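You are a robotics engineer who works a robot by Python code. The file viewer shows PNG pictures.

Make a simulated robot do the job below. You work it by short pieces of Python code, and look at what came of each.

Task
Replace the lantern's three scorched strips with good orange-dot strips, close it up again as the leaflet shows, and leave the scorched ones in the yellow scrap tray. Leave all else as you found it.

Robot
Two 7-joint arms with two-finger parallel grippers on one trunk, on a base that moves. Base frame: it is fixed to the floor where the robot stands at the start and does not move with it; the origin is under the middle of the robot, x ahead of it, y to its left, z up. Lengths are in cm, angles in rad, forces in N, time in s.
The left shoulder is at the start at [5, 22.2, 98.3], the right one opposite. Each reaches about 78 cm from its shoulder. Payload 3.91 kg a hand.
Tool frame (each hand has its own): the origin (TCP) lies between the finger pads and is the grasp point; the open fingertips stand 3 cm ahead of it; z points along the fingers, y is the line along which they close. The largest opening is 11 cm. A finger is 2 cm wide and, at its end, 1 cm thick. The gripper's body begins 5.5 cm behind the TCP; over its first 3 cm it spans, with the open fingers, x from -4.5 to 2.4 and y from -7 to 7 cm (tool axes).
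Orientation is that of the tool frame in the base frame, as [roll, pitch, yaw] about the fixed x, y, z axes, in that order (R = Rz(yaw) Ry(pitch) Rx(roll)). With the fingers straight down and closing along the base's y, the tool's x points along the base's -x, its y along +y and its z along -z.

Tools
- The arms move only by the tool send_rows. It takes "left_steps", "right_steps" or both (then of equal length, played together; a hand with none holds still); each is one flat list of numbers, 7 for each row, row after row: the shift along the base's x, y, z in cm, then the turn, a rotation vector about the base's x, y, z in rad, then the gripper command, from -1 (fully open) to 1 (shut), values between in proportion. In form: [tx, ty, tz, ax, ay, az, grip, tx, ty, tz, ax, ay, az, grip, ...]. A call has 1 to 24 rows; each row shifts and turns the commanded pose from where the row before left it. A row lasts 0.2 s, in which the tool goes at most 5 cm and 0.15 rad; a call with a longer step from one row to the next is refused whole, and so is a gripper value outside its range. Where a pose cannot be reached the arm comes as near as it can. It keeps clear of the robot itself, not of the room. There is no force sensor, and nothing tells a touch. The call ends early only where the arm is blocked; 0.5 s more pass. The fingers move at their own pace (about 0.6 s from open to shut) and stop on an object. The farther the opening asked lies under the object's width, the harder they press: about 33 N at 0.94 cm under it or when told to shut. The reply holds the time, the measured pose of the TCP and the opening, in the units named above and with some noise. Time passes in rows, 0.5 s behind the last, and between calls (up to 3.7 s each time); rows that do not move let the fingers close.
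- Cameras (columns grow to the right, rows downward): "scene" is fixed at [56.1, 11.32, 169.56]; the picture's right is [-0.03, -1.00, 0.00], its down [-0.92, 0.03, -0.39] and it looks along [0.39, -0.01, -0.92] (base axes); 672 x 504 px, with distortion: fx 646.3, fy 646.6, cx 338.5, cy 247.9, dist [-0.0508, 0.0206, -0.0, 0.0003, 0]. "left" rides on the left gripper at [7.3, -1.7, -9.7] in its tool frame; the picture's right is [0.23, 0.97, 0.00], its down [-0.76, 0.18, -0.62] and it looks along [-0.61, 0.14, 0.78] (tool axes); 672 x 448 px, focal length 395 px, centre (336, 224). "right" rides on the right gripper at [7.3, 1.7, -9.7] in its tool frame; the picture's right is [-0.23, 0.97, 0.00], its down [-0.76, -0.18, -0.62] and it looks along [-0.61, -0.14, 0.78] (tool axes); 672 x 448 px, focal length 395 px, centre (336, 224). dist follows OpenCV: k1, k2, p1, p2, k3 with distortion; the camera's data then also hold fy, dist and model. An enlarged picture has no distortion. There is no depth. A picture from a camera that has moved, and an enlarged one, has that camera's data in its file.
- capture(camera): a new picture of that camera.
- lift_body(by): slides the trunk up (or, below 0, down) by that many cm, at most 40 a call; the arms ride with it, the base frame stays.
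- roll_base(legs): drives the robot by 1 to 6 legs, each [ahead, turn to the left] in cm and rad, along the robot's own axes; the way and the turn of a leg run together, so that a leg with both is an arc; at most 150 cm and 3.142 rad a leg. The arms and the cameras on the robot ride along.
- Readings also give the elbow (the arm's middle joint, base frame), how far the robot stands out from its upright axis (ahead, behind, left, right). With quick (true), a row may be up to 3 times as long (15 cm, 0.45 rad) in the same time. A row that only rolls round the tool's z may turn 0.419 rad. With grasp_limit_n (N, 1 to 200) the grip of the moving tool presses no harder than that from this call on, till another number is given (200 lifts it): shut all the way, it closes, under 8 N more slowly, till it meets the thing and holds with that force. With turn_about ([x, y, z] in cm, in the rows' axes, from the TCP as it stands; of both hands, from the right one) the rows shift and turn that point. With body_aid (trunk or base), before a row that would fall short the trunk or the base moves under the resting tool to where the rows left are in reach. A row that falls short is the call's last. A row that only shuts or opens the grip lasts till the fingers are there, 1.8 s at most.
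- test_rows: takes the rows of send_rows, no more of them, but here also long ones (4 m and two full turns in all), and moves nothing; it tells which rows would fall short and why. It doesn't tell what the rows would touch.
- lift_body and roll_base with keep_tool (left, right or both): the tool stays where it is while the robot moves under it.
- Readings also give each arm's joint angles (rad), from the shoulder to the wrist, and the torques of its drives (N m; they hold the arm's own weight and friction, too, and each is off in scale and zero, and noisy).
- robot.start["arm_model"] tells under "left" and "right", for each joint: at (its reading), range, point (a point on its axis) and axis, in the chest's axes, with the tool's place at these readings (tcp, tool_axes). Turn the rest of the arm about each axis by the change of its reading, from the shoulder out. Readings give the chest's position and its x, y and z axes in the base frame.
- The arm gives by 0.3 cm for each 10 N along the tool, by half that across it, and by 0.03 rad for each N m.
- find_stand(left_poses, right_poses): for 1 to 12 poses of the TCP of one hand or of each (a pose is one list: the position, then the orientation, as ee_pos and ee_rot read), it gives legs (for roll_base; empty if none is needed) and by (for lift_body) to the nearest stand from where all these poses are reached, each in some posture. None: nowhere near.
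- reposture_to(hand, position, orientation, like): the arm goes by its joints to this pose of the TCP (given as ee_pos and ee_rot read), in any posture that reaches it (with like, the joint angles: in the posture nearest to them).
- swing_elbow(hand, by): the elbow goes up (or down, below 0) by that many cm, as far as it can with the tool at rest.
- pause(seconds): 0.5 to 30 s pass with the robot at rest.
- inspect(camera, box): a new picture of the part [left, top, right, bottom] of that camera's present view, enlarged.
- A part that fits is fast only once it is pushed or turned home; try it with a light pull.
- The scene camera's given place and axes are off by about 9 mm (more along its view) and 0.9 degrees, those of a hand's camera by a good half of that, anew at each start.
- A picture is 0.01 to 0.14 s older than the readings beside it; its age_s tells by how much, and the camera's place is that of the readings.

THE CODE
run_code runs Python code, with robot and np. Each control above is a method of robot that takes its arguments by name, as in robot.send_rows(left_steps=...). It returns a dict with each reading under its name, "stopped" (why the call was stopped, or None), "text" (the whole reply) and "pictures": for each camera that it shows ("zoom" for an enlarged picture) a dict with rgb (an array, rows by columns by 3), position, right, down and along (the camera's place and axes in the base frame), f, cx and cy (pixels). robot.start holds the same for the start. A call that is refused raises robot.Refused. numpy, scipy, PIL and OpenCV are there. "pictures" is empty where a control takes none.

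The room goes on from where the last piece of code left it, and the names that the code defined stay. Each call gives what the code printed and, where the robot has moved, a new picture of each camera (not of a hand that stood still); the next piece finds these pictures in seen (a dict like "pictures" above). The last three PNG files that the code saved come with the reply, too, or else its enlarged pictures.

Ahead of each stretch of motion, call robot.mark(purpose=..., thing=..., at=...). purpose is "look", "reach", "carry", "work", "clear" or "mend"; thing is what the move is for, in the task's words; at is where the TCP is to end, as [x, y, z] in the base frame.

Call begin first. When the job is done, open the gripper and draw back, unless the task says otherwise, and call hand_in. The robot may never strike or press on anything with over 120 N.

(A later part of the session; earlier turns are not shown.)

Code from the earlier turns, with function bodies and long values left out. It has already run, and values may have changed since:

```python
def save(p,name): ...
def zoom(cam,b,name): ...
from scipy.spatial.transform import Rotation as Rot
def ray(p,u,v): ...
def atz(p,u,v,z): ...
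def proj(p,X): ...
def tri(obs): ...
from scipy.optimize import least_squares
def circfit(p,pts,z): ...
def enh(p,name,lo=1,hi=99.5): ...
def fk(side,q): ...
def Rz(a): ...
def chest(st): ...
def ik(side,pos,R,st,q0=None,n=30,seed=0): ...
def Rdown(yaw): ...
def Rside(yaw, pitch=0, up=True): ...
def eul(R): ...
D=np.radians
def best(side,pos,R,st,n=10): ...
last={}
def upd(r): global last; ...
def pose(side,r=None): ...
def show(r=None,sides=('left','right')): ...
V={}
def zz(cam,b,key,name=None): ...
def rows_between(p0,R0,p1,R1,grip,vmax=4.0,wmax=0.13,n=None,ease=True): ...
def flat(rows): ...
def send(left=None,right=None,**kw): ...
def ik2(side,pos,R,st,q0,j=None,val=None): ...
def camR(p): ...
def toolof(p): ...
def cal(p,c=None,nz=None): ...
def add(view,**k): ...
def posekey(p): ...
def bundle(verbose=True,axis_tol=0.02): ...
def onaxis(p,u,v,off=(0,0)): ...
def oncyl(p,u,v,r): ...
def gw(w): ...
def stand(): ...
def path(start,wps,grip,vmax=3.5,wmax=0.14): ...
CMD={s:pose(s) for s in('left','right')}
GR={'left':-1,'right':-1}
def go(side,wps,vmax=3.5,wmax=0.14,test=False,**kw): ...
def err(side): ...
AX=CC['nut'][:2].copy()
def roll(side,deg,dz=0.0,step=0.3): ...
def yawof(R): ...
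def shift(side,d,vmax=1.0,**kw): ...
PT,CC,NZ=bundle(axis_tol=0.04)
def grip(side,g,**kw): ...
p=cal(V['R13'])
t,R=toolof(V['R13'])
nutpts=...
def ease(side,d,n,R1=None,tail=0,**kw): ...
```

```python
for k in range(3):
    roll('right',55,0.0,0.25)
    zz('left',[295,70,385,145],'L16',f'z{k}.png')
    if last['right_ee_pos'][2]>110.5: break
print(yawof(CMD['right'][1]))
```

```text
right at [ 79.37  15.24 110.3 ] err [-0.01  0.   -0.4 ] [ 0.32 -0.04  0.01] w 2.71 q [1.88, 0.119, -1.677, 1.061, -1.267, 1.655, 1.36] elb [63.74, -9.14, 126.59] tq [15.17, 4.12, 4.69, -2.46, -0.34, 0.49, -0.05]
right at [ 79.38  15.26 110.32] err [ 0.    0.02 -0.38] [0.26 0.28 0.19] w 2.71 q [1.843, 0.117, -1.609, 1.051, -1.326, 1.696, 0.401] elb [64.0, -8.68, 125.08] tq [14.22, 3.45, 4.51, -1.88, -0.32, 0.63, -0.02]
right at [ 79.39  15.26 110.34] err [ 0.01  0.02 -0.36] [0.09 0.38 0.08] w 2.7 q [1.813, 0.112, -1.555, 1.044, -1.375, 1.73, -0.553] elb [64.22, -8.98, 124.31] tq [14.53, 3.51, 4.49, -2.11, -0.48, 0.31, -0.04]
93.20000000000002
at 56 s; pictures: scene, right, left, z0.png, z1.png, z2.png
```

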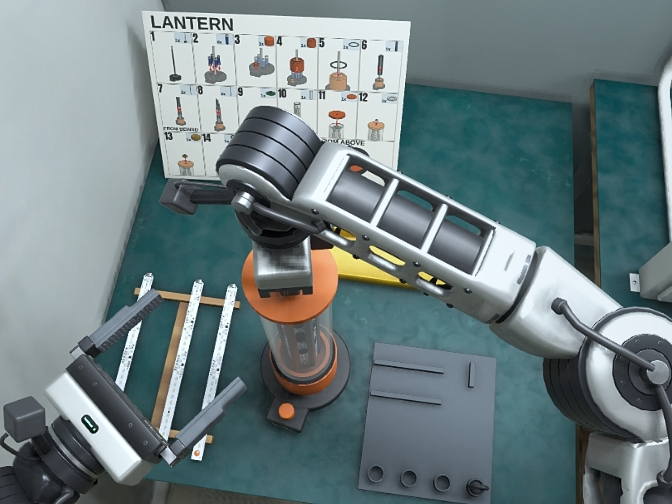

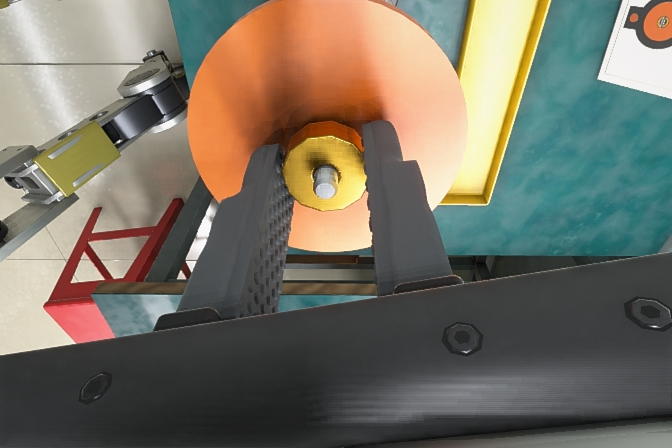

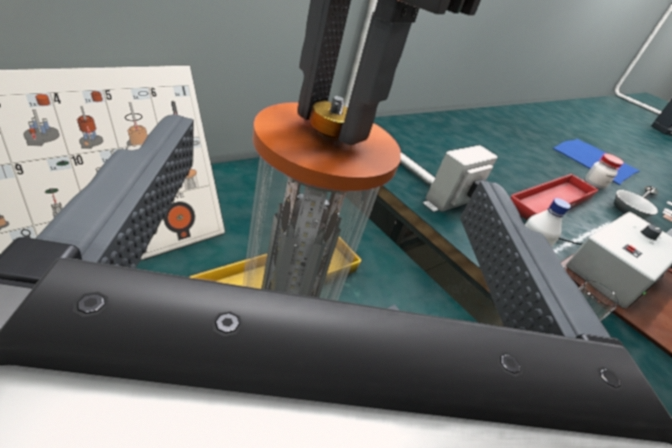

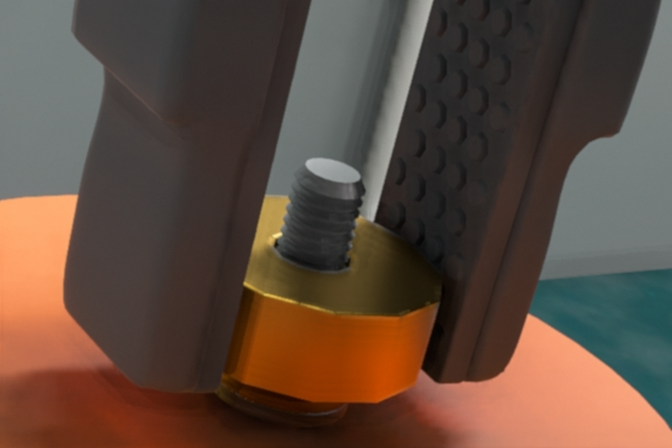

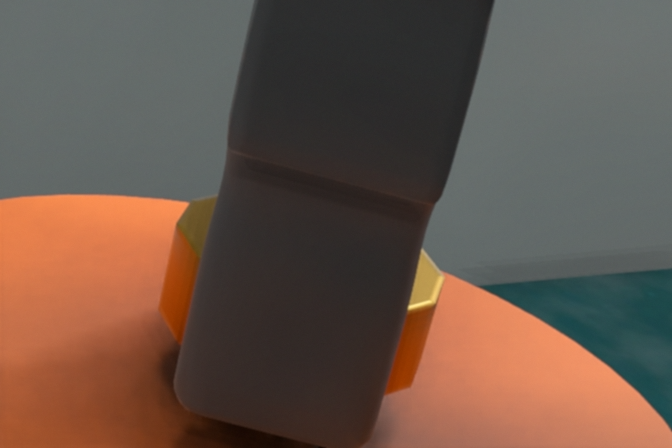

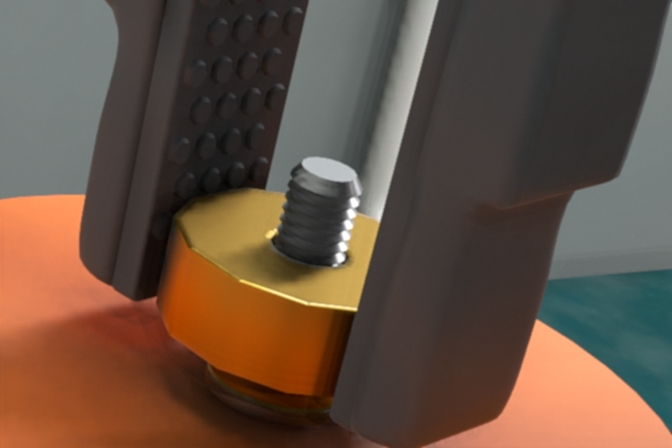

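```python
for k in range(2):
    roll('right',67,0.02,0.3)
    zz('left',[295,70,385,145],'L16',f'z{k}.png')
    if last['right_ee_pos'][2]>110.6: break
print(yawof(CMD['right'][1]))
```

```text
right at [ 79.46  15.34 110.41] err [ 0.08  0.1  -0.31] [-0.06  0.27  0.51] w 2.7 q [1.787, 0.11, -1.503, 1.045, -1.426, 1.759, -1.723] elb [64.59, -8.57, 123.71] tq [14.76, 3.54, 4.41, -1.74, -0.56, 0.28, -0.04]
right at [ 79.47  15.32 110.44] err [ 0.09  0.08 -0.3 ] [-0.27  0.05  0.33] w 2.7 q [1.768, 0.11, -1.464, 1.051, -1.464, 1.78, -2.887] elb [64.65, -8.72, 123.2] tq [14.43, 2.88, 4.37, -1.35, -0.55, 0.26, -0.03]
-132.79999999999998
at 59 s; pictures: scene, right, left, z0.png, z1.png
```

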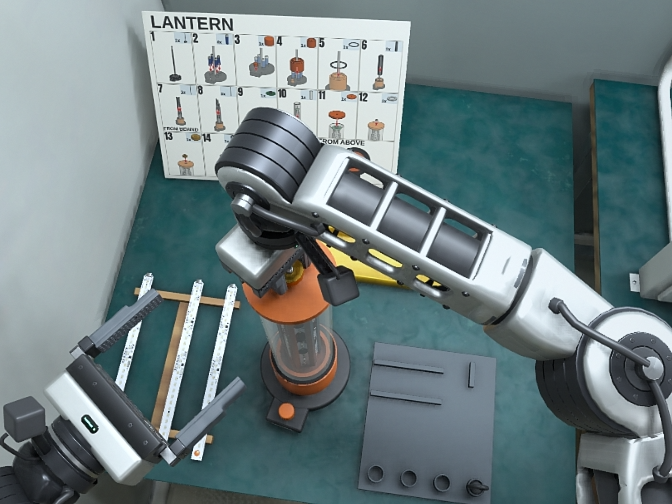

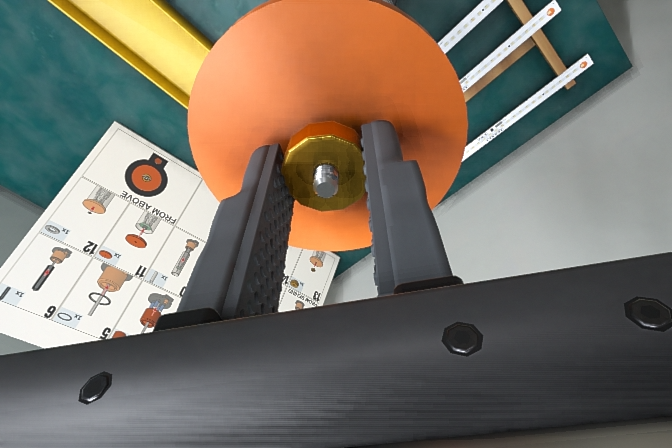

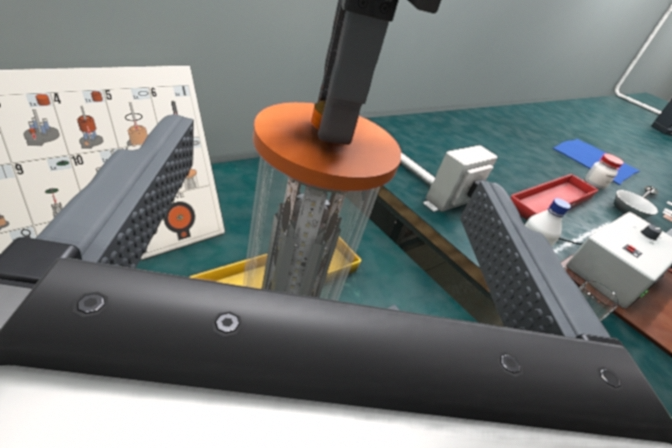

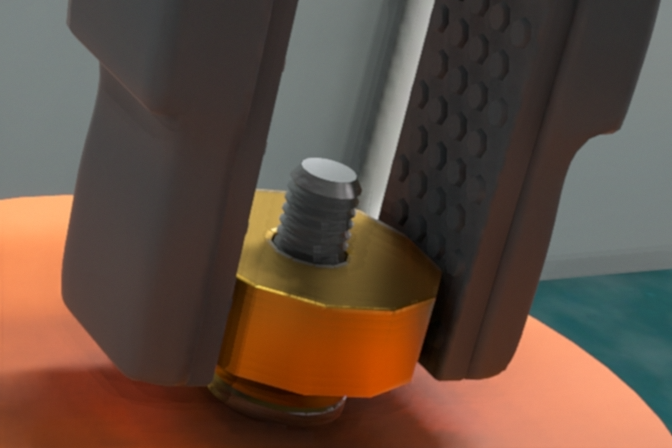

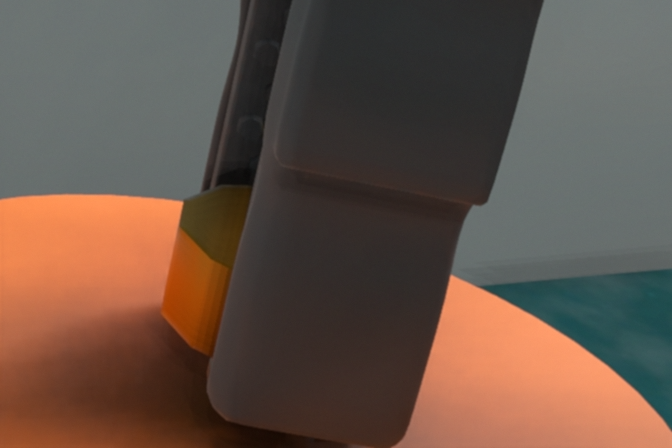

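```python
def rewind(side,deg,w,dz=0.0):
    p,R=CMD[side];n=int(np.ceil(abs(D(deg))/0.41))
    rows=[[0,0,dz,0,0,0,GR[side]]]*(1 if dz else 0)+[[0,0,0,0,0,0,gw(w)]]+[[0,0,0,0,0,D(deg)/n,gw(w)]]*n+[[0,0,0,0,0,0,gw(w)],[0,0,0,0,0,0,1]]
    send(**{side:rows});CMD[side]=(p+[0,0,dz],Rz(D(deg))@R);GR[side]=1;err(side)
TURN=324
rewind('right',-330,4.0,-0.28)
z0=last['right_ee_pos'][2]
for k in range(3):
    roll('right',110,0.04+(0.3 if k==0 else 0),0.39);TURN+=110
    zz('left',[295,70,385,145],'L16',f'z{k}.png')
    if last['right_ee_pos'][2]>z0+0.3: break
print(TURN,yawof(CMD['right'][1]))
```

```text
right at [ 79.39  15.28 110.43] err [ 0.01  0.04 -0.03] [ 0.04 -0.1   0.07] w 2.86 q [1.934, 0.105, -1.777, 1.058, -1.18, 1.607, 2.843] elb [63.4, -8.59, 127.41] tq [11.7, 2.19, 3.58, -1.81, -0.09, -0.09, -0.05]
right at [ 79.5   15.28 110.49] err [ 0.12  0.04 -0.31] [0.14 0.08 0.13] w 2.86 q [1.852, 0.115, -1.623, 1.052, -1.314, 1.689, 0.944] elb [64.12, -8.9, 125.46] tq [15.08, 4.0, 4.66, -1.2, -0.27, 0.46, -0.05]
right at [ 79.39  15.42 110.54] err [ 0.01  0.18 -0.3 ] [-0.12  0.23  0.2 ] w 2.86 q [1.81, 0.11, -1.545, 1.047, -1.386, 1.737, -0.969] elb [64.38, -8.65, 124.81] tq [15.62, 3.85, 4.6, -1.67, -0.46, 0.37, -0.04]
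right at [ 79.34  15.21 110.63] err [-0.04 -0.03 -0.25] [-0.11  0.05  0.22] w 2.86 q [1.77, 0.112, -1.47, 1.052, -1.457, 1.777, -2.882] elb [64.45, -8.95, 123.56] tq [15.36, 3.86, 4.54, -0.71, -0.58, 0.16, -0.04]
654 -132.8
at 68 s; pictures: scene, z0.png, z1.png, z2.png
```

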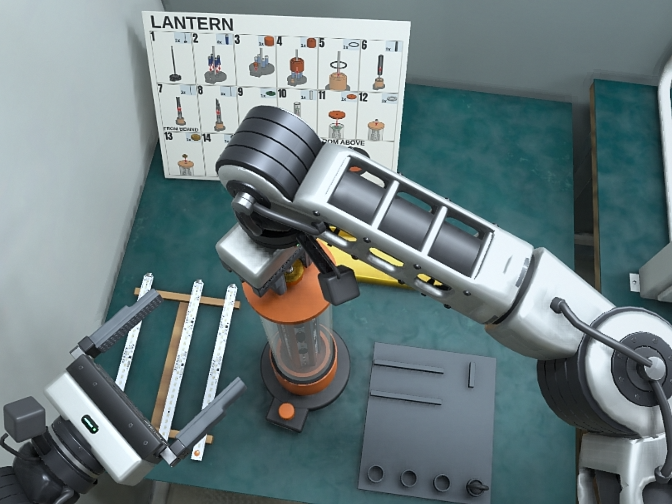

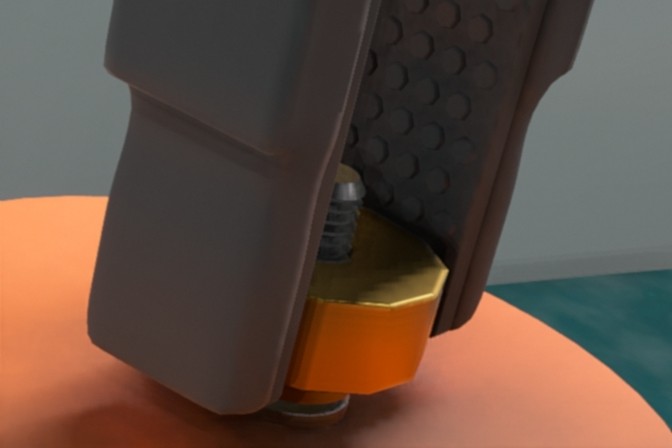

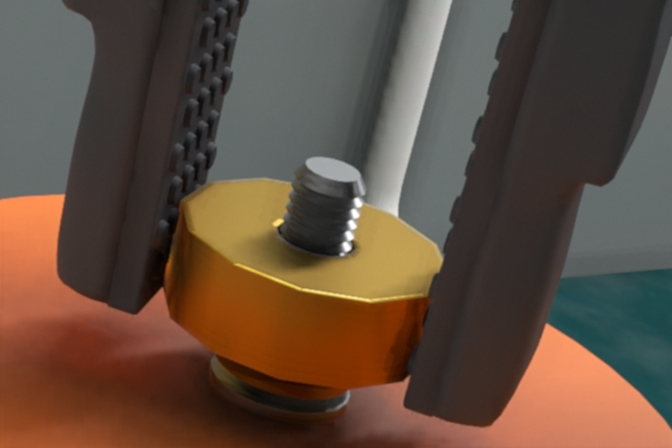

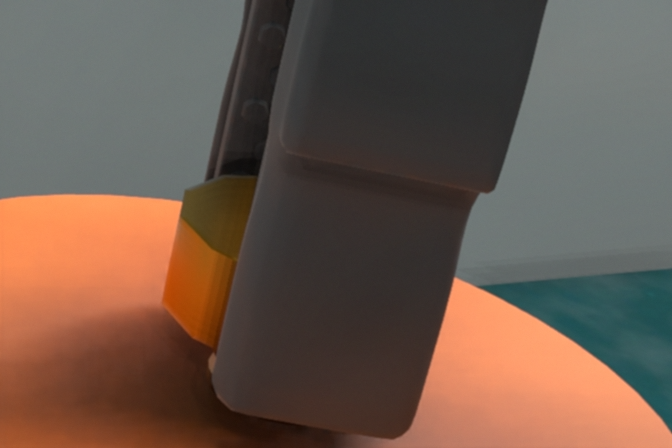

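```python
def nutstroke(pull=0.28):
    global TURN
    rewind('right',-330,4.0,-pull)
    z0=last['right_ee_pos'][2]
    for k in range(2):
        roll('right',165,0.05+(pull if k==0 else 0),0.4);TURN+=165
        zz('left',[295,70,385,145],'L16',f'z{k}.png')
        if last['right_ee_pos'][2]>CMD['right'][0][2]-0.1: return True
    return False
free=nutstroke()
print(free,TURN,yawof(CMD['right'][1]))
```

```text
right at [ 79.34  15.22 110.65] err [-0.04 -0.02  0.05] [-0.13  0.18 -0.05] w 2.85 q [1.946, 0.098, -1.791, 1.042, -1.157, 1.613, 2.831] elb [63.18, -8.56, 127.6] tq [12.21, 2.33, 3.08, -2.41, -0.35, -0.04, -0.08]
right at [ 79.42  15.29 110.78] err [ 0.04  0.05 -0.15] [ 0.14 -0.11  0.31] w 2.85 q [1.833, 0.113, -1.573, 1.047, -1.358, 1.721, -0.012] elb [64.15, -8.64, 124.95] tq [14.49, 4.94, 4.29, -1.29, -0.41, 0.61, -0.05]
right at [ 79.32  15.13 110.7 ] err [-0.06 -0.11 -0.28] [0.02 0.19 0.27] w 2.85 q [1.77, 0.108, -1.454, 1.042, -1.464, 1.792, -2.883] elb [64.64, -8.45, 123.39] tq [13.9, 3.6, 4.0, -0.57, -0.47, 0.1, -0.04]
False 984 -132.8
at 76 s; pictures: scene, left, z0.png, z1.png
```

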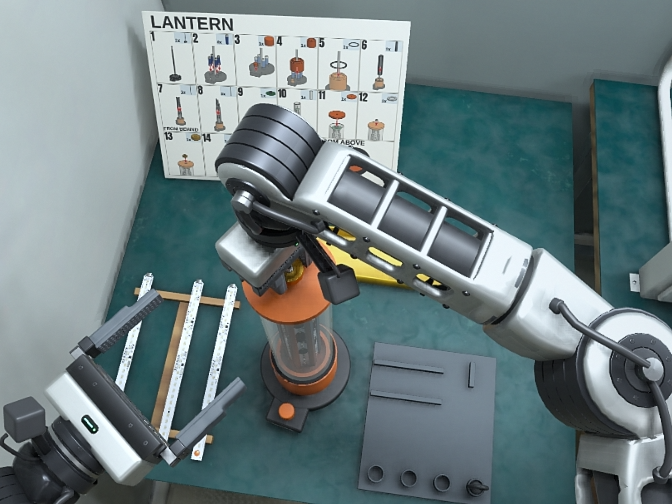

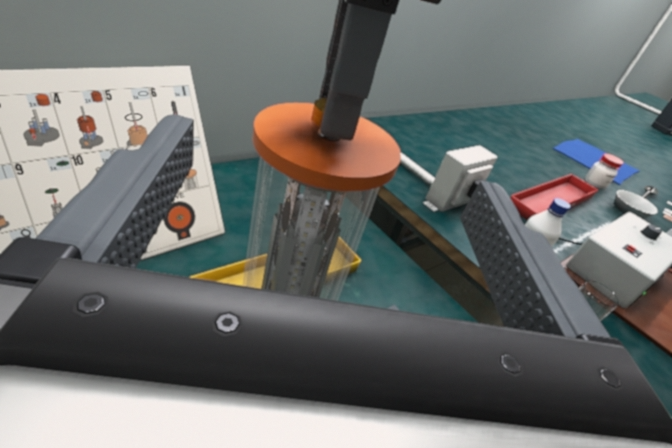

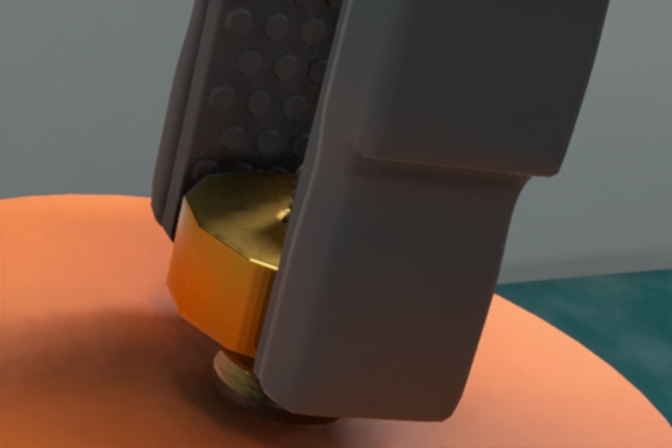

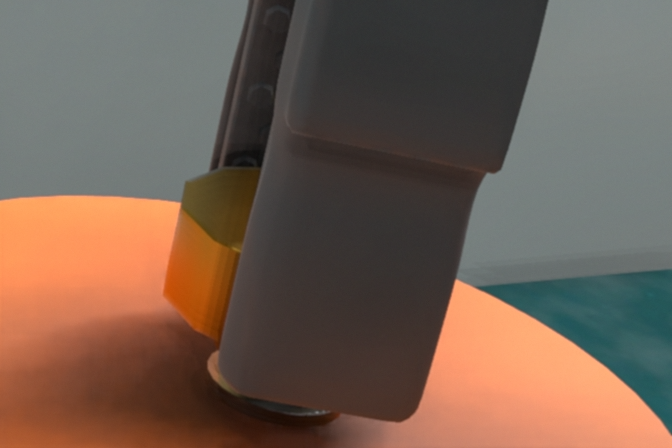

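```python
def nutstroke(pull=0.3):
    global TURN
    rewind('right',-330,4.0,-pull)
    zz('left',[295,70,385,145],'L16a','z2.png')
    z0=toolof(dict(last['pictures']['right'],cam='right'))[0][2] if 'right' in last['pictures'] else last['right_ee_pos'][2]
    roll('right',330,0.09+pull,0.4);TURN+=330
    zz('left',[295,70,385,145],'L16b','z1.png')
    z1=toolof(dict(robot.capture(camera='right')['pictures']['right'],cam='right'))[0][2]
    print('rise',round(z1-z0,2))
    return z1-z0>0.27
free=nutstroke()
print(free,TURN,yawof(CMD['right'][1]))
```

```text
right at [ 79.43  15.34 110.63] err [ 0.05  0.1  -0.05] [-0.06 -0.26 -0.28] w 2.7 q [1.934, 0.106, -1.77, 1.054, -1.182, 1.614, 2.845] elb [63.59, -8.77, 127.35] tq [12.19, 2.62, 3.14, -2.1, -0.19, 0.03, -0.02]
right at [ 79.32  15.33 110.79] err [-0.06  0.09 -0.28] [-0.11  0.05  0.1 ] w 2.7 q [1.766, 0.108, -1.45, 1.044, -1.471, 1.791, -2.882] elb [64.7, -8.65, 123.26] tq [15.53, 2.33, 5.11, -1.16, -0.49, -0.04, -0.09]
rise 0.37
True 1314 -132.8
at 84 s; pictures: scene, z2.png, z1.png
```

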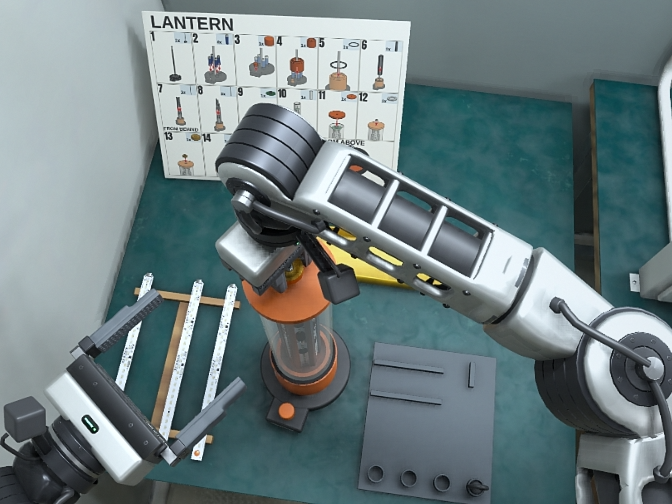

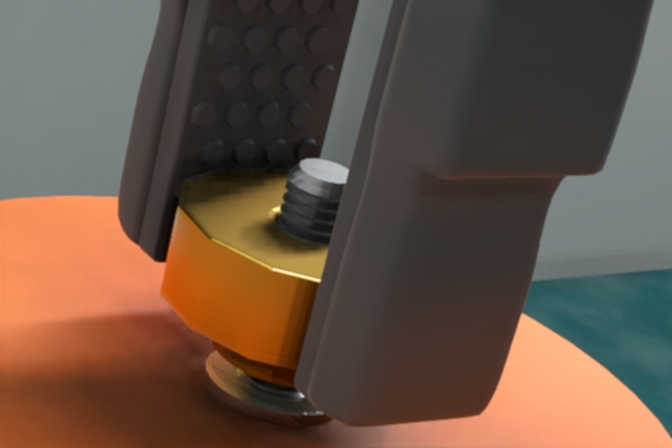

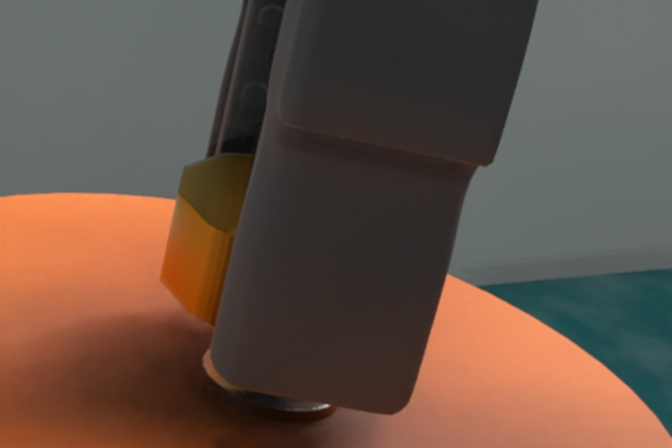

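```python
def nutstroke(pull=0.3):
    global TURN
    rewind('right',-330,4.0,-pull)
    zz('left',[295,70,385,145],'L16a','z2.png')
    t0=last['right_joint torques']
    roll('right',330,0.09+pull,0.4);TURN+=330
    zz('left',[295,70,385,145],'L16b','z1.png')
    t1=last['right_joint torques'];e=last['right_ee_pos'][2]-CMD['right'][0][2]
    return (t1[0]<13.6) or e>-0.12
for i in range(2):
    free=nutstroke()
    if free: break
print(free,TURN,yawof(CMD['right'][1]))
```

```text
right at [ 79.32  15.17 110.84] err [-0.06 -0.07  0.07] [-0.03 -0.14 -0.22] w 2.87 q [1.93, 0.105, -1.759, 1.049, -1.19, 1.625, 2.843] elb [63.28, -8.9, 127.55] tq [12.07, 2.67, 3.08, -2.42, -0.32, -0.16, -0.01]
right at [ 79.38  15.22 111.33] err [ 0.   -0.02  0.17] [-0.06  0.18  0.16] w 2.87 q [1.772, 0.105, -1.443, 1.033, -1.471, 1.801, -2.889] elb [64.42, -8.38, 123.87] tq [13.28, 2.21, 3.16, -0.86, -0.49, -0.01, -0.03]
True 1644 -132.8
at 92 s; pictures: scene, right, left, z2.png, z1.png
```

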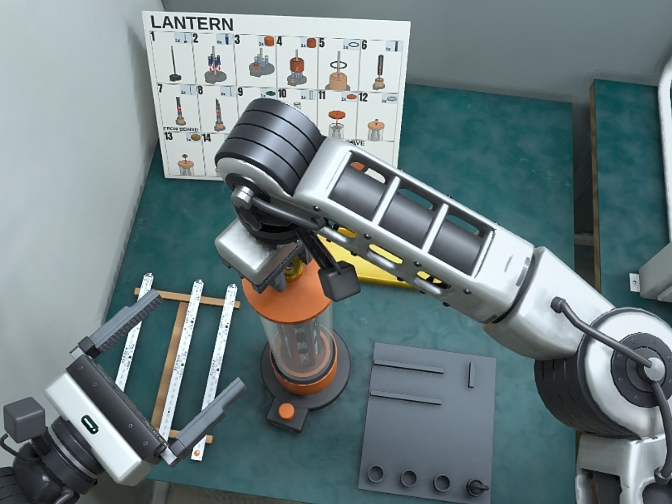

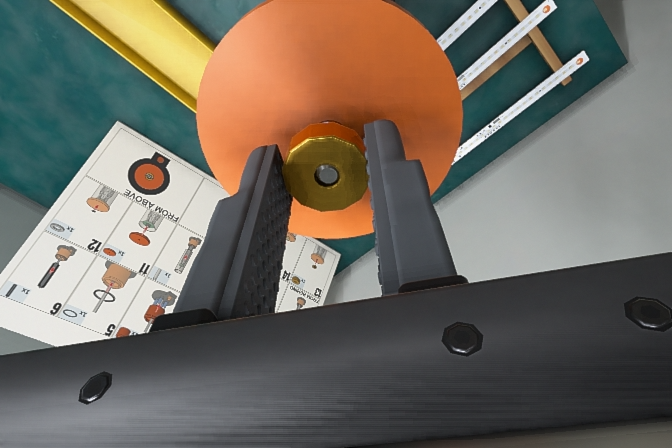

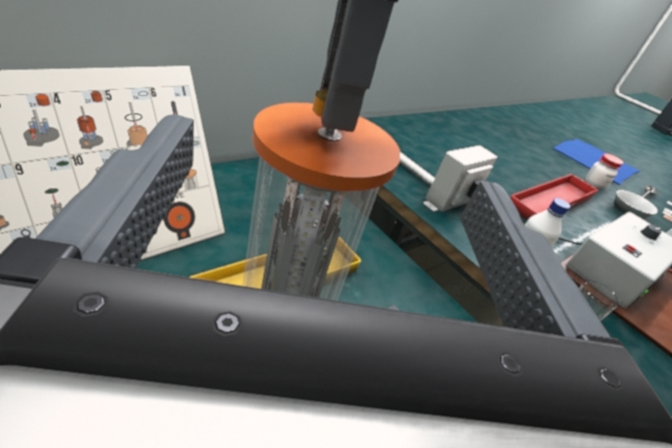

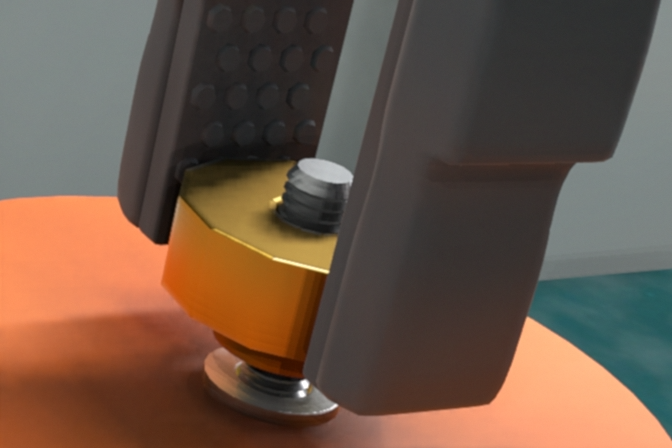

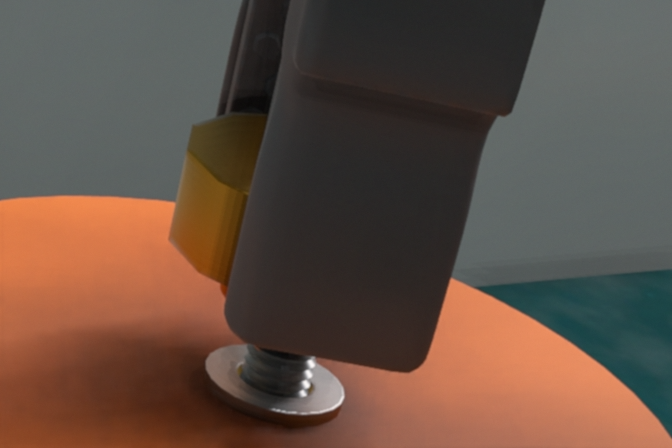

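```python
zz('right',[255,90,405,230],'R17','z0.png')
p=cal(V['R17']);print(toolof(V['R17'])[0],CMD['right'][0])
robot.mark(purpose='carry',thing='lantern nut',at=[*PT['c3'][:2],70.7])
ease('right',[0,0,2.6],5)
zz('left',[295,70,385,145],'L17','z1.png')
go('right',[([77,11,116],Rdown(D(200))),([68,0,111],Rdown(D(150))),([61.5,-4,92],Rdown(D(100))),([60.55,-4.75,77],Rdown(D(80)))],vmax=4)
ease('right',[0,0,-3.5],3,tail=1)
zz('right',[250,50,400,220],'R18','z2.png');
```

```text
[ 79.53935448  15.21257532 111.41848312] [ 79.38  15.24 111.16]
right at [ 79.45  15.23 113.88] err [ 0.07 -0.01  0.12] [-0.18 -0.19 -0.18] w 2.87 q [1.819, 0.082, -1.428, 0.979, -1.456, 1.843, -2.906] elb [63.81, -7.85, 125.01] tq [12.13, 1.05, 3.48, -0.27, -0.01, 0.12, -0.02]
right at [60.67 -4.87 77.28] err [ 0.12 -0.12  0.28] [-0.19  0.24 -0.19] w 2.87 q [1.316, 0.845, -2.084, 2.068, -2.107, 1.072, 0.14] elb [57.89, -29.4, 110.95] tq [8.15, 1.82, 3.33, 2.19, -0.05, 0.1, -0.08]
right at [60.64 -4.66 73.73] err [0.09 0.09 0.23] [-0.25  0.25 -0.07] w 2.87 q [1.234, 0.792, -2.091, 1.965, -2.159, 1.012, 0.141] elb [58.38, -28.04, 109.03] tq [7.27, 2.16, 2.95, 2.7, -0.13, -0.04, 0.03]
at 100 s; pictures: scene, right, left, z0.png, z1.png, z2.png
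```

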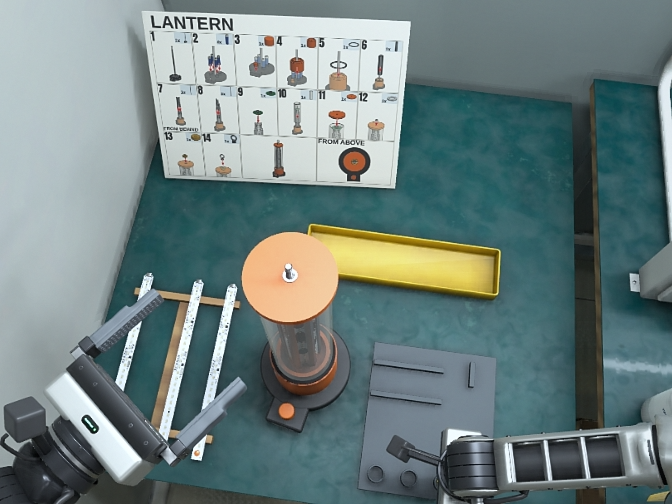

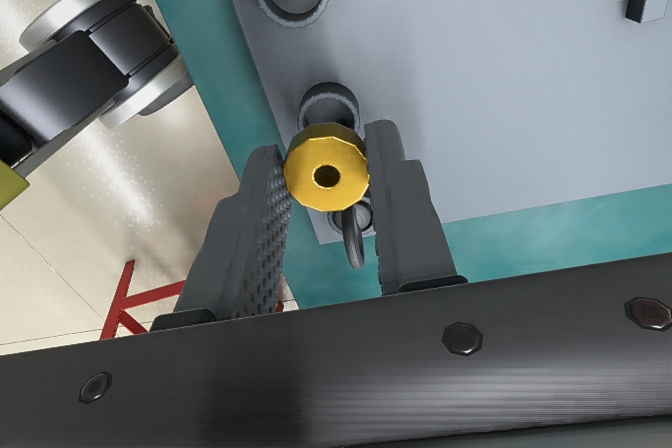

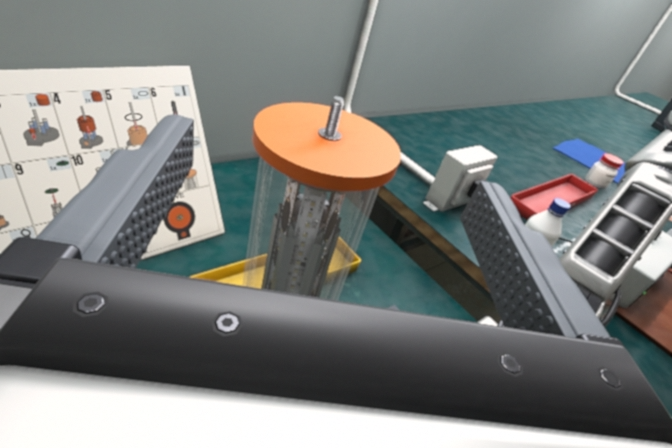

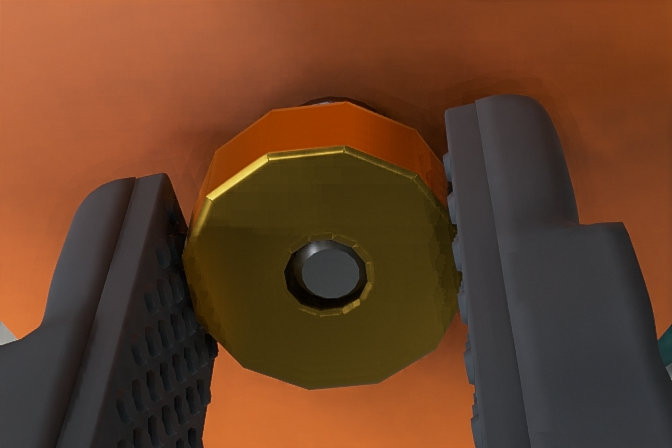

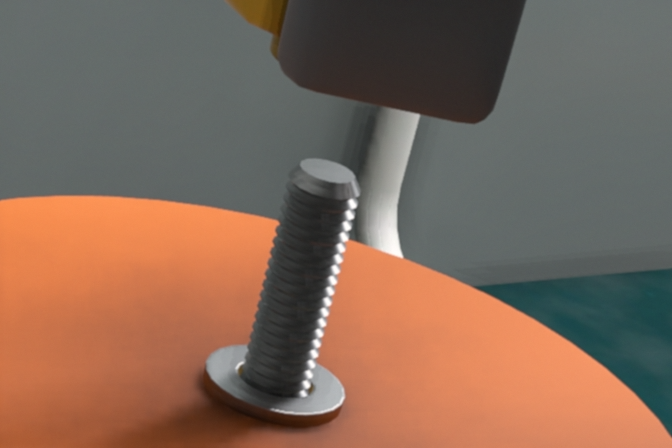

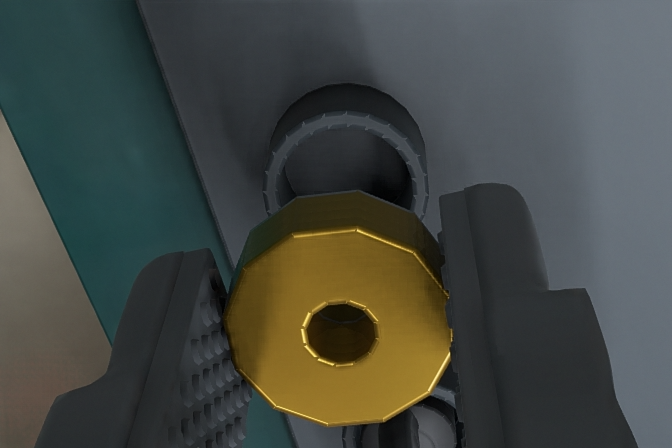

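```python
p=cal(V['R18']);t,R=toolof(V['R18']);print(t)
npts=[(291,232),(357,226),(417,251),(450,294),(452,338),(430,391),(384,421),(329,425),(273,406),(236,371),(226,320),(245,267)]
for dz in(1.8,1.95,2.1): print(dz,circfit(p,npts,t[2]-dz))
cup=circfit(p,[(264,190),(275,147),(304,122),(346,112),(388,124),(417,150),(428,193)],67.75);print(cup)
nc=circfit(p,npts,t[2]-1.95)[0];d=cup[0][:2]-nc[:2];print(d)
ease('right',[d[0],d[1],-(t[2]-70.75)],5,tail=1)
zz('right',[250,50,400,220],'R19','z0.png');print(toolof(V['R19'])[0])
```

```text
[60.67653202 -4.78739947 73.83975746]
1.8 (array([60.7 , -4.76,  1.43]), np.float64(0.05))
1.95 (array([60.65, -4.84,  1.45]), np.float64(0.05))
2.1 (array([60.61, -4.93,  1.47]), np.float64(0.05))
(array([60.62, -4.87,  1.28]), np.float64(0.01))
[-0.03 -0.03]
right at [60.48 -4.71 70.76] err [-0.04  0.07  0.35] [-0.25  0.25 -0.07] w 2.87 q [1.162, 0.754, -2.096, 1.874, -2.199, 0.962, 0.14] elb [58.39, -27.47, 107.21] tq [6.81, 1.39, 2.92, 1.71, -0.12, -0.36, -0.05]
[60.71382592 -4.73452356 70.90261177]
at 101 s; pictures: scene, right, left, z0.png
```

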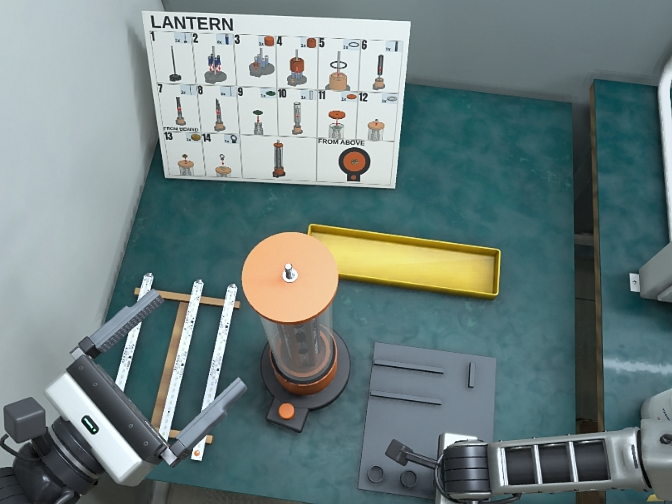

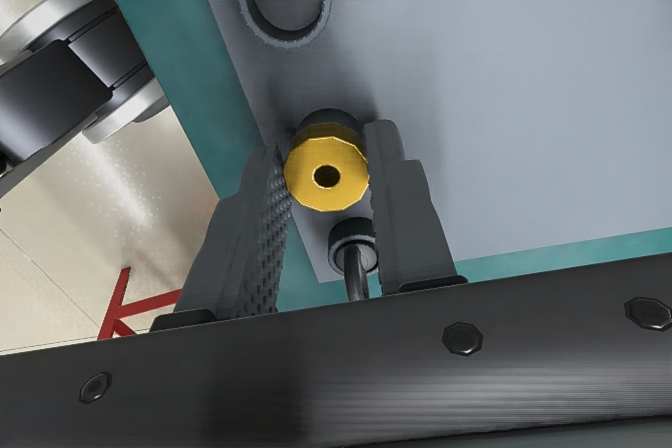

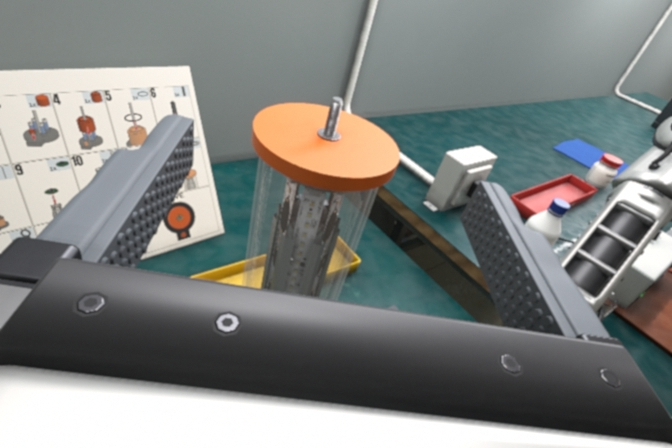

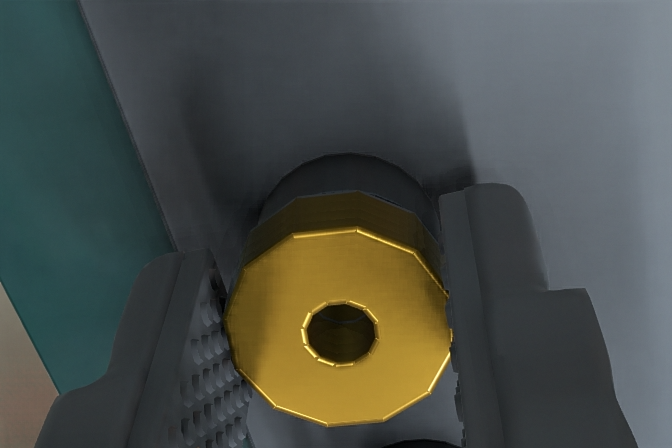

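```python
robot.mark(purpose='clear',thing='lantern nut',at=[60.6,-4.7,76])
p0,R0_=CMD['right']
send(right=[[0,0,0.1,0,0,0,1],[0,0,0,0,0,0,gw(4.5)]]);CMD['right']=(p0+[0,0,.1],R0_);GR['right']=gw(4.5);err('right')
NUT_CMD=CMD['right'];zz('right',[250,50,400,220],'R20','z0.png')
p0,R0_=CMD['right']
robot.mark(purpose='reach',thing='lantern lid',at=[*AX,108.6])
go('right',[(p0+[0,0,5],R0_),([63,-3,95],R0_,-1),([68,1,111],R0_),([75,9.5,115],R0_)],vmax=4.5)
ease('right',np.array([79.35,15.25,113.5])-CMD['right'][0],4,tail=1)
zz('right',[200,0,460,220],'R21','z1.png');zz('right',[290,80,370,160],'R21b','z2.png');
```

```text
right at [60.58 -4.71 70.65] err [0.06 0.07 0.14] [ 0.03  0.15 -0.02] w 4.44 q [1.162, 0.757, -2.094, 1.876, -2.203, 0.955, 0.138] elb [57.96, -27.3, 107.25] tq [7.83, 1.52, 3.11, 2.53, -0.06, 0.16, 0.01]
right at [ 74.97   9.33 115.34] err [-0.03 -0.17  0.34] [-0.14  0.18  0.1 ] w 11.01 q [1.977, 0.351, -1.599, 1.379, -1.211, 1.756, -0.215] elb [62.53, -16.23, 128.56] tq [11.37, 1.16, 3.95, -1.19, -0.06, -0.07, -0.01]
right at [ 79.44  15.21 113.63] err [ 0.09 -0.04  0.13] [-0.16  0.06  0.1 ] w 11.01 q [1.916, 0.087, -1.627, 0.981, -1.267, 1.745, -0.361] elb [63.05, -8.5, 127.2] tq [11.84, 2.6, 2.94, -0.69, -0.15, -0.06, 0.08]
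at 106 s; pictures: scene, right, left, z0.png, z1.png, z2.png
```

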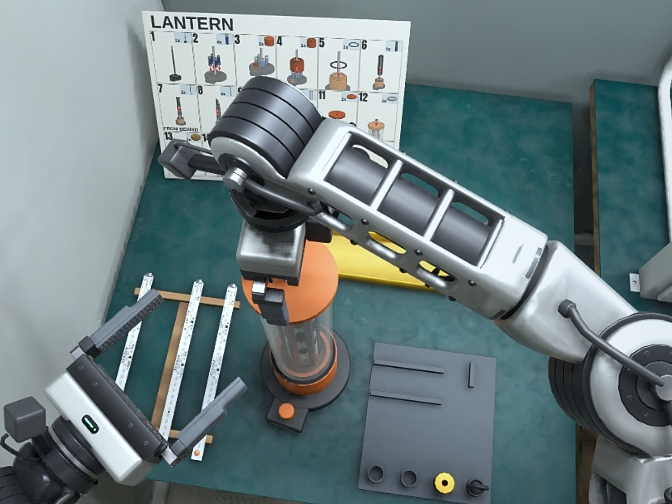

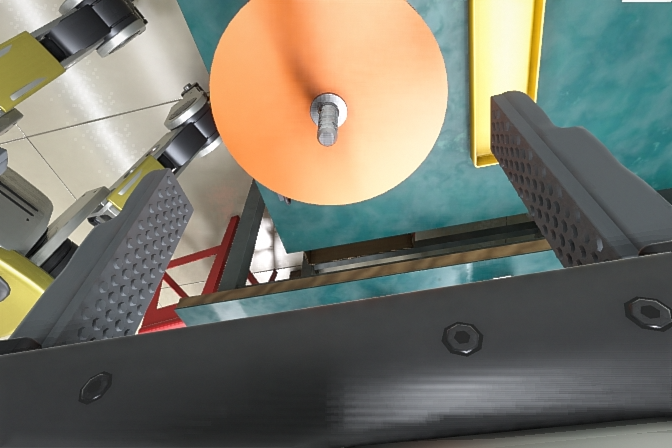

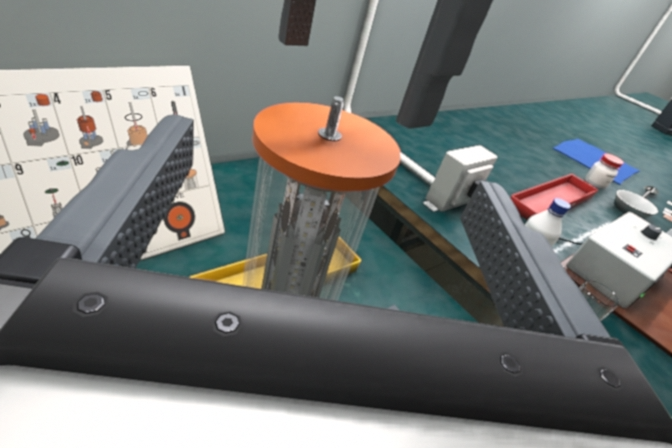

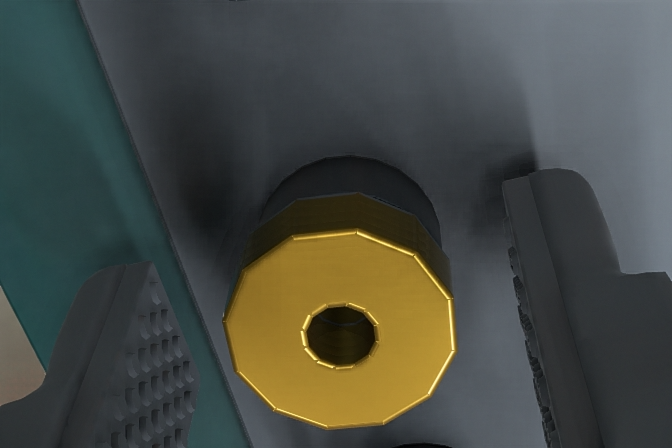

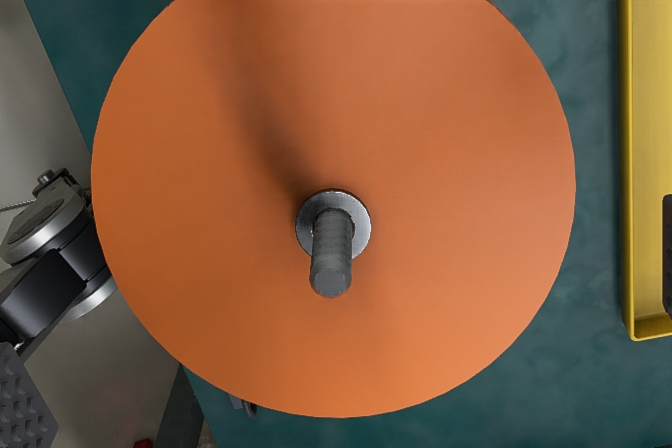

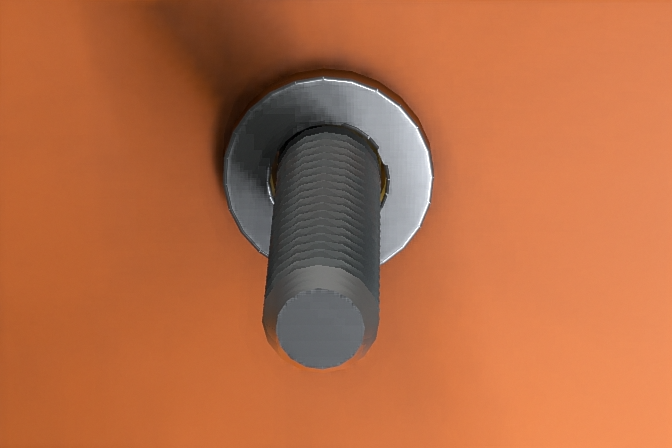

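```python
def fitr(p,pts,r,z0):
    # circle of known radius: solve centre and height
    from scipy.optimize import brentq
    def g(z):
        W=np.array([atz(p,u,v,z)[:2] for u,v in pts]);s=least_squares(lambda q:np.linalg.norm(W-q[:2],axis=1)-q[2],[*W.mean(0),r]);return s.x
    z=brentq(lambda z:g(z)[2]-r,z0-5,z0+5);return np.r_[g(z)[:2],z]
p=cal(V['R21']);t,R=toolof(V['R21']);print(t)
lp=[(172,2),(118,70),(91,175),(115,290),(185,367),(260,407),(340,418),(420,404),(500,357),(558,275),(576,180),(550,75),(490,2)]
print(circfit(p,lp,106.9),fitr(p,lp,4.96,107).round(2))
p=cal(V['R21b'])
print('washer',circfit(p,[(224,178),(245,112),(323,79),(400,108),(433,178),(421,226),(385,260),(262,252),(236,222)],107.05))
print('hole',circfit(p,[(267,188),(285,143),(330,124),(372,143),(389,180),(386,198)],107.05))
print('rod top',circfit(p,[(277,328),(289,300),(320,289),(352,300),(364,328),(352,356),(320,368),(289,356)],109.46))
print('rod',circfit(p,[(262,320),(278,283),(320,265),(362,281),(379,320)],109.38))
```

```text
[ 79.37930964  15.27914452 113.8811198 ]
(array([79.36, 15.35,  5.  ]), np.float64(0.07)) [ 79.39  15.41 107.04]
washer (array([79.37, 15.36,  0.79]), np.float64(0.02))
hole (array([79.36, 15.33,  0.46]), np.float64(0.01))
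rod top (array([79.37, 15.34,  0.29]), np.float64(0.01))
rod (array([79.38, 15.36,  0.39]), np.float64(0.01))
at 106 s; pictures: none, as the robot has not moved
```

```python
ease('right',[0,0.08,-5.3],6,tail=1)
grip('right',1)
LID_ON=CMD['right']
zz('left',[220,70,430,240],'L22a','z0.png');zz('right',[200,40,460,300],'R22','z2.png')
robot.mark(purpose='carry',thing='lantern lid',at=[*AX,113])
ease('right',[0,0,0.7],4)
zz('left',[220,70,430,240],'L22b','z1.png');
```

```text
right at [ 79.4   15.4  108.42] err [0.05 0.07 0.22] [-0.12 -0.01  0.04] w 11.01 q [1.834, 0.12, -1.66, 1.079, -1.312, 1.648, -0.314] elb [64.51, -8.88, 124.82] tq [12.0, 2.34, 3.41, -0.49, -0.11, -0.03, -0.06]
right at [ 79.4   15.39 108.41] err [0.05 0.06 0.21] [-0.12 -0.01  0.04] w 9.68 q [1.834, 0.12, -1.66, 1.08, -1.314, 1.648, -0.314] elb [64.51, -8.88, 124.82] tq [12.56, 1.81, 3.46, -1.16, -0.08, 0.07, -0.01]
right at [ 79.38  15.44 109.  ] err [0.03 0.11 0.1 ] [-0.12 -0.01  0.04] w 9.68 q [1.845, 0.117, -1.655, 1.068, -1.307, 1.66, -0.319] elb [64.09, -8.93, 125.06] tq [12.62, 1.0, 3.7, -1.06, -0.09, 0.14, -0.1]
at 110 s; pictures: scene, right, z0.png, z2.png, z1.png
```

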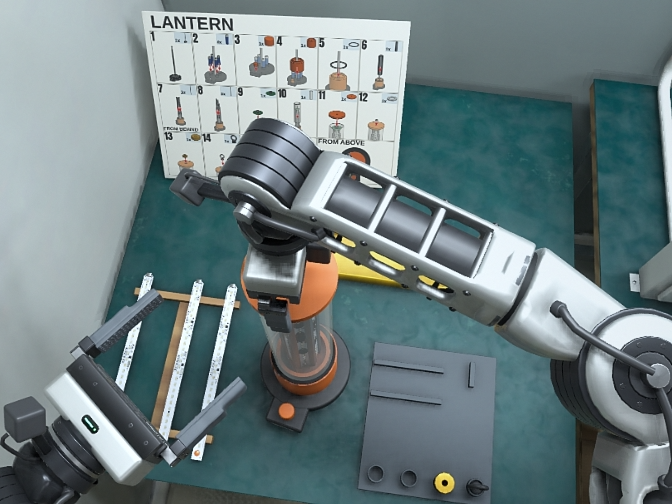

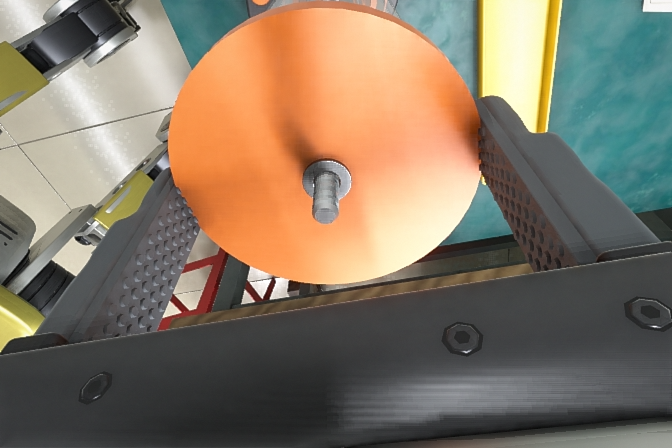

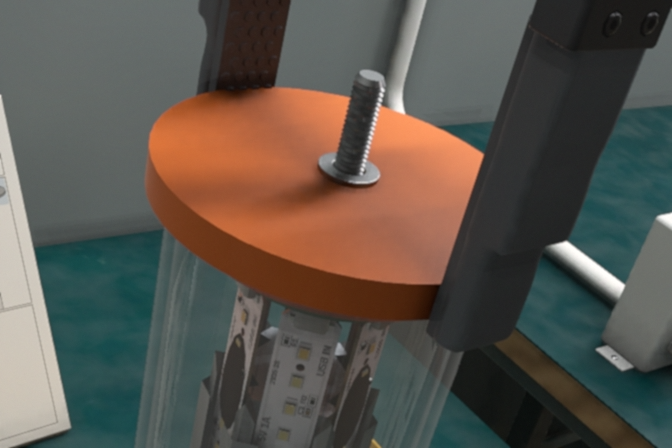

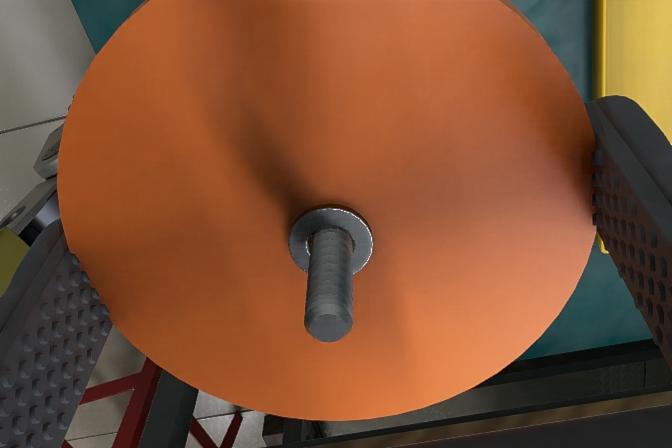

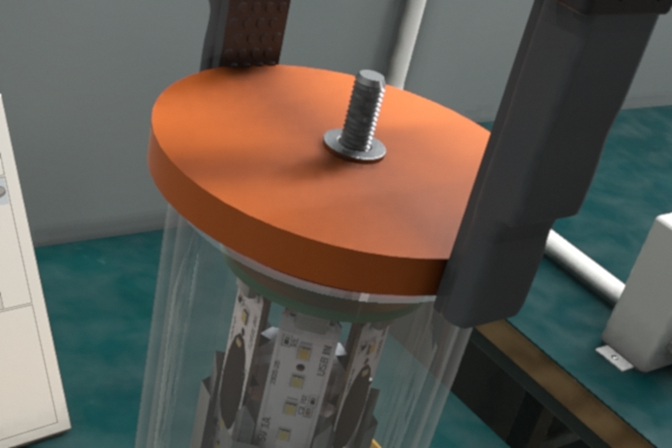

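```python
ease('right',[0,0,5.8],12)
zz('left',[230,0,460,160],'L23','z0.png');zz('right',[270,130,385,230],'R23','z1.png');zz('left',[240,110,400,250],'L23b','z2.png');
```

```text
right at [ 79.36  15.36 114.95] err [0.01 0.03 0.25] [-0.12 -0.01  0.04] w 9.68 q [1.941, 0.072, -1.63, 0.951, -1.25, 1.758, -0.372] elb [62.96, -7.64, 127.96] tq [13.14, 1.51, 3.45, -1.61, -0.06, 0.15, -0.06]
at 113 s; pictures: scene, right, z0.png, z1.png, z2.png
```

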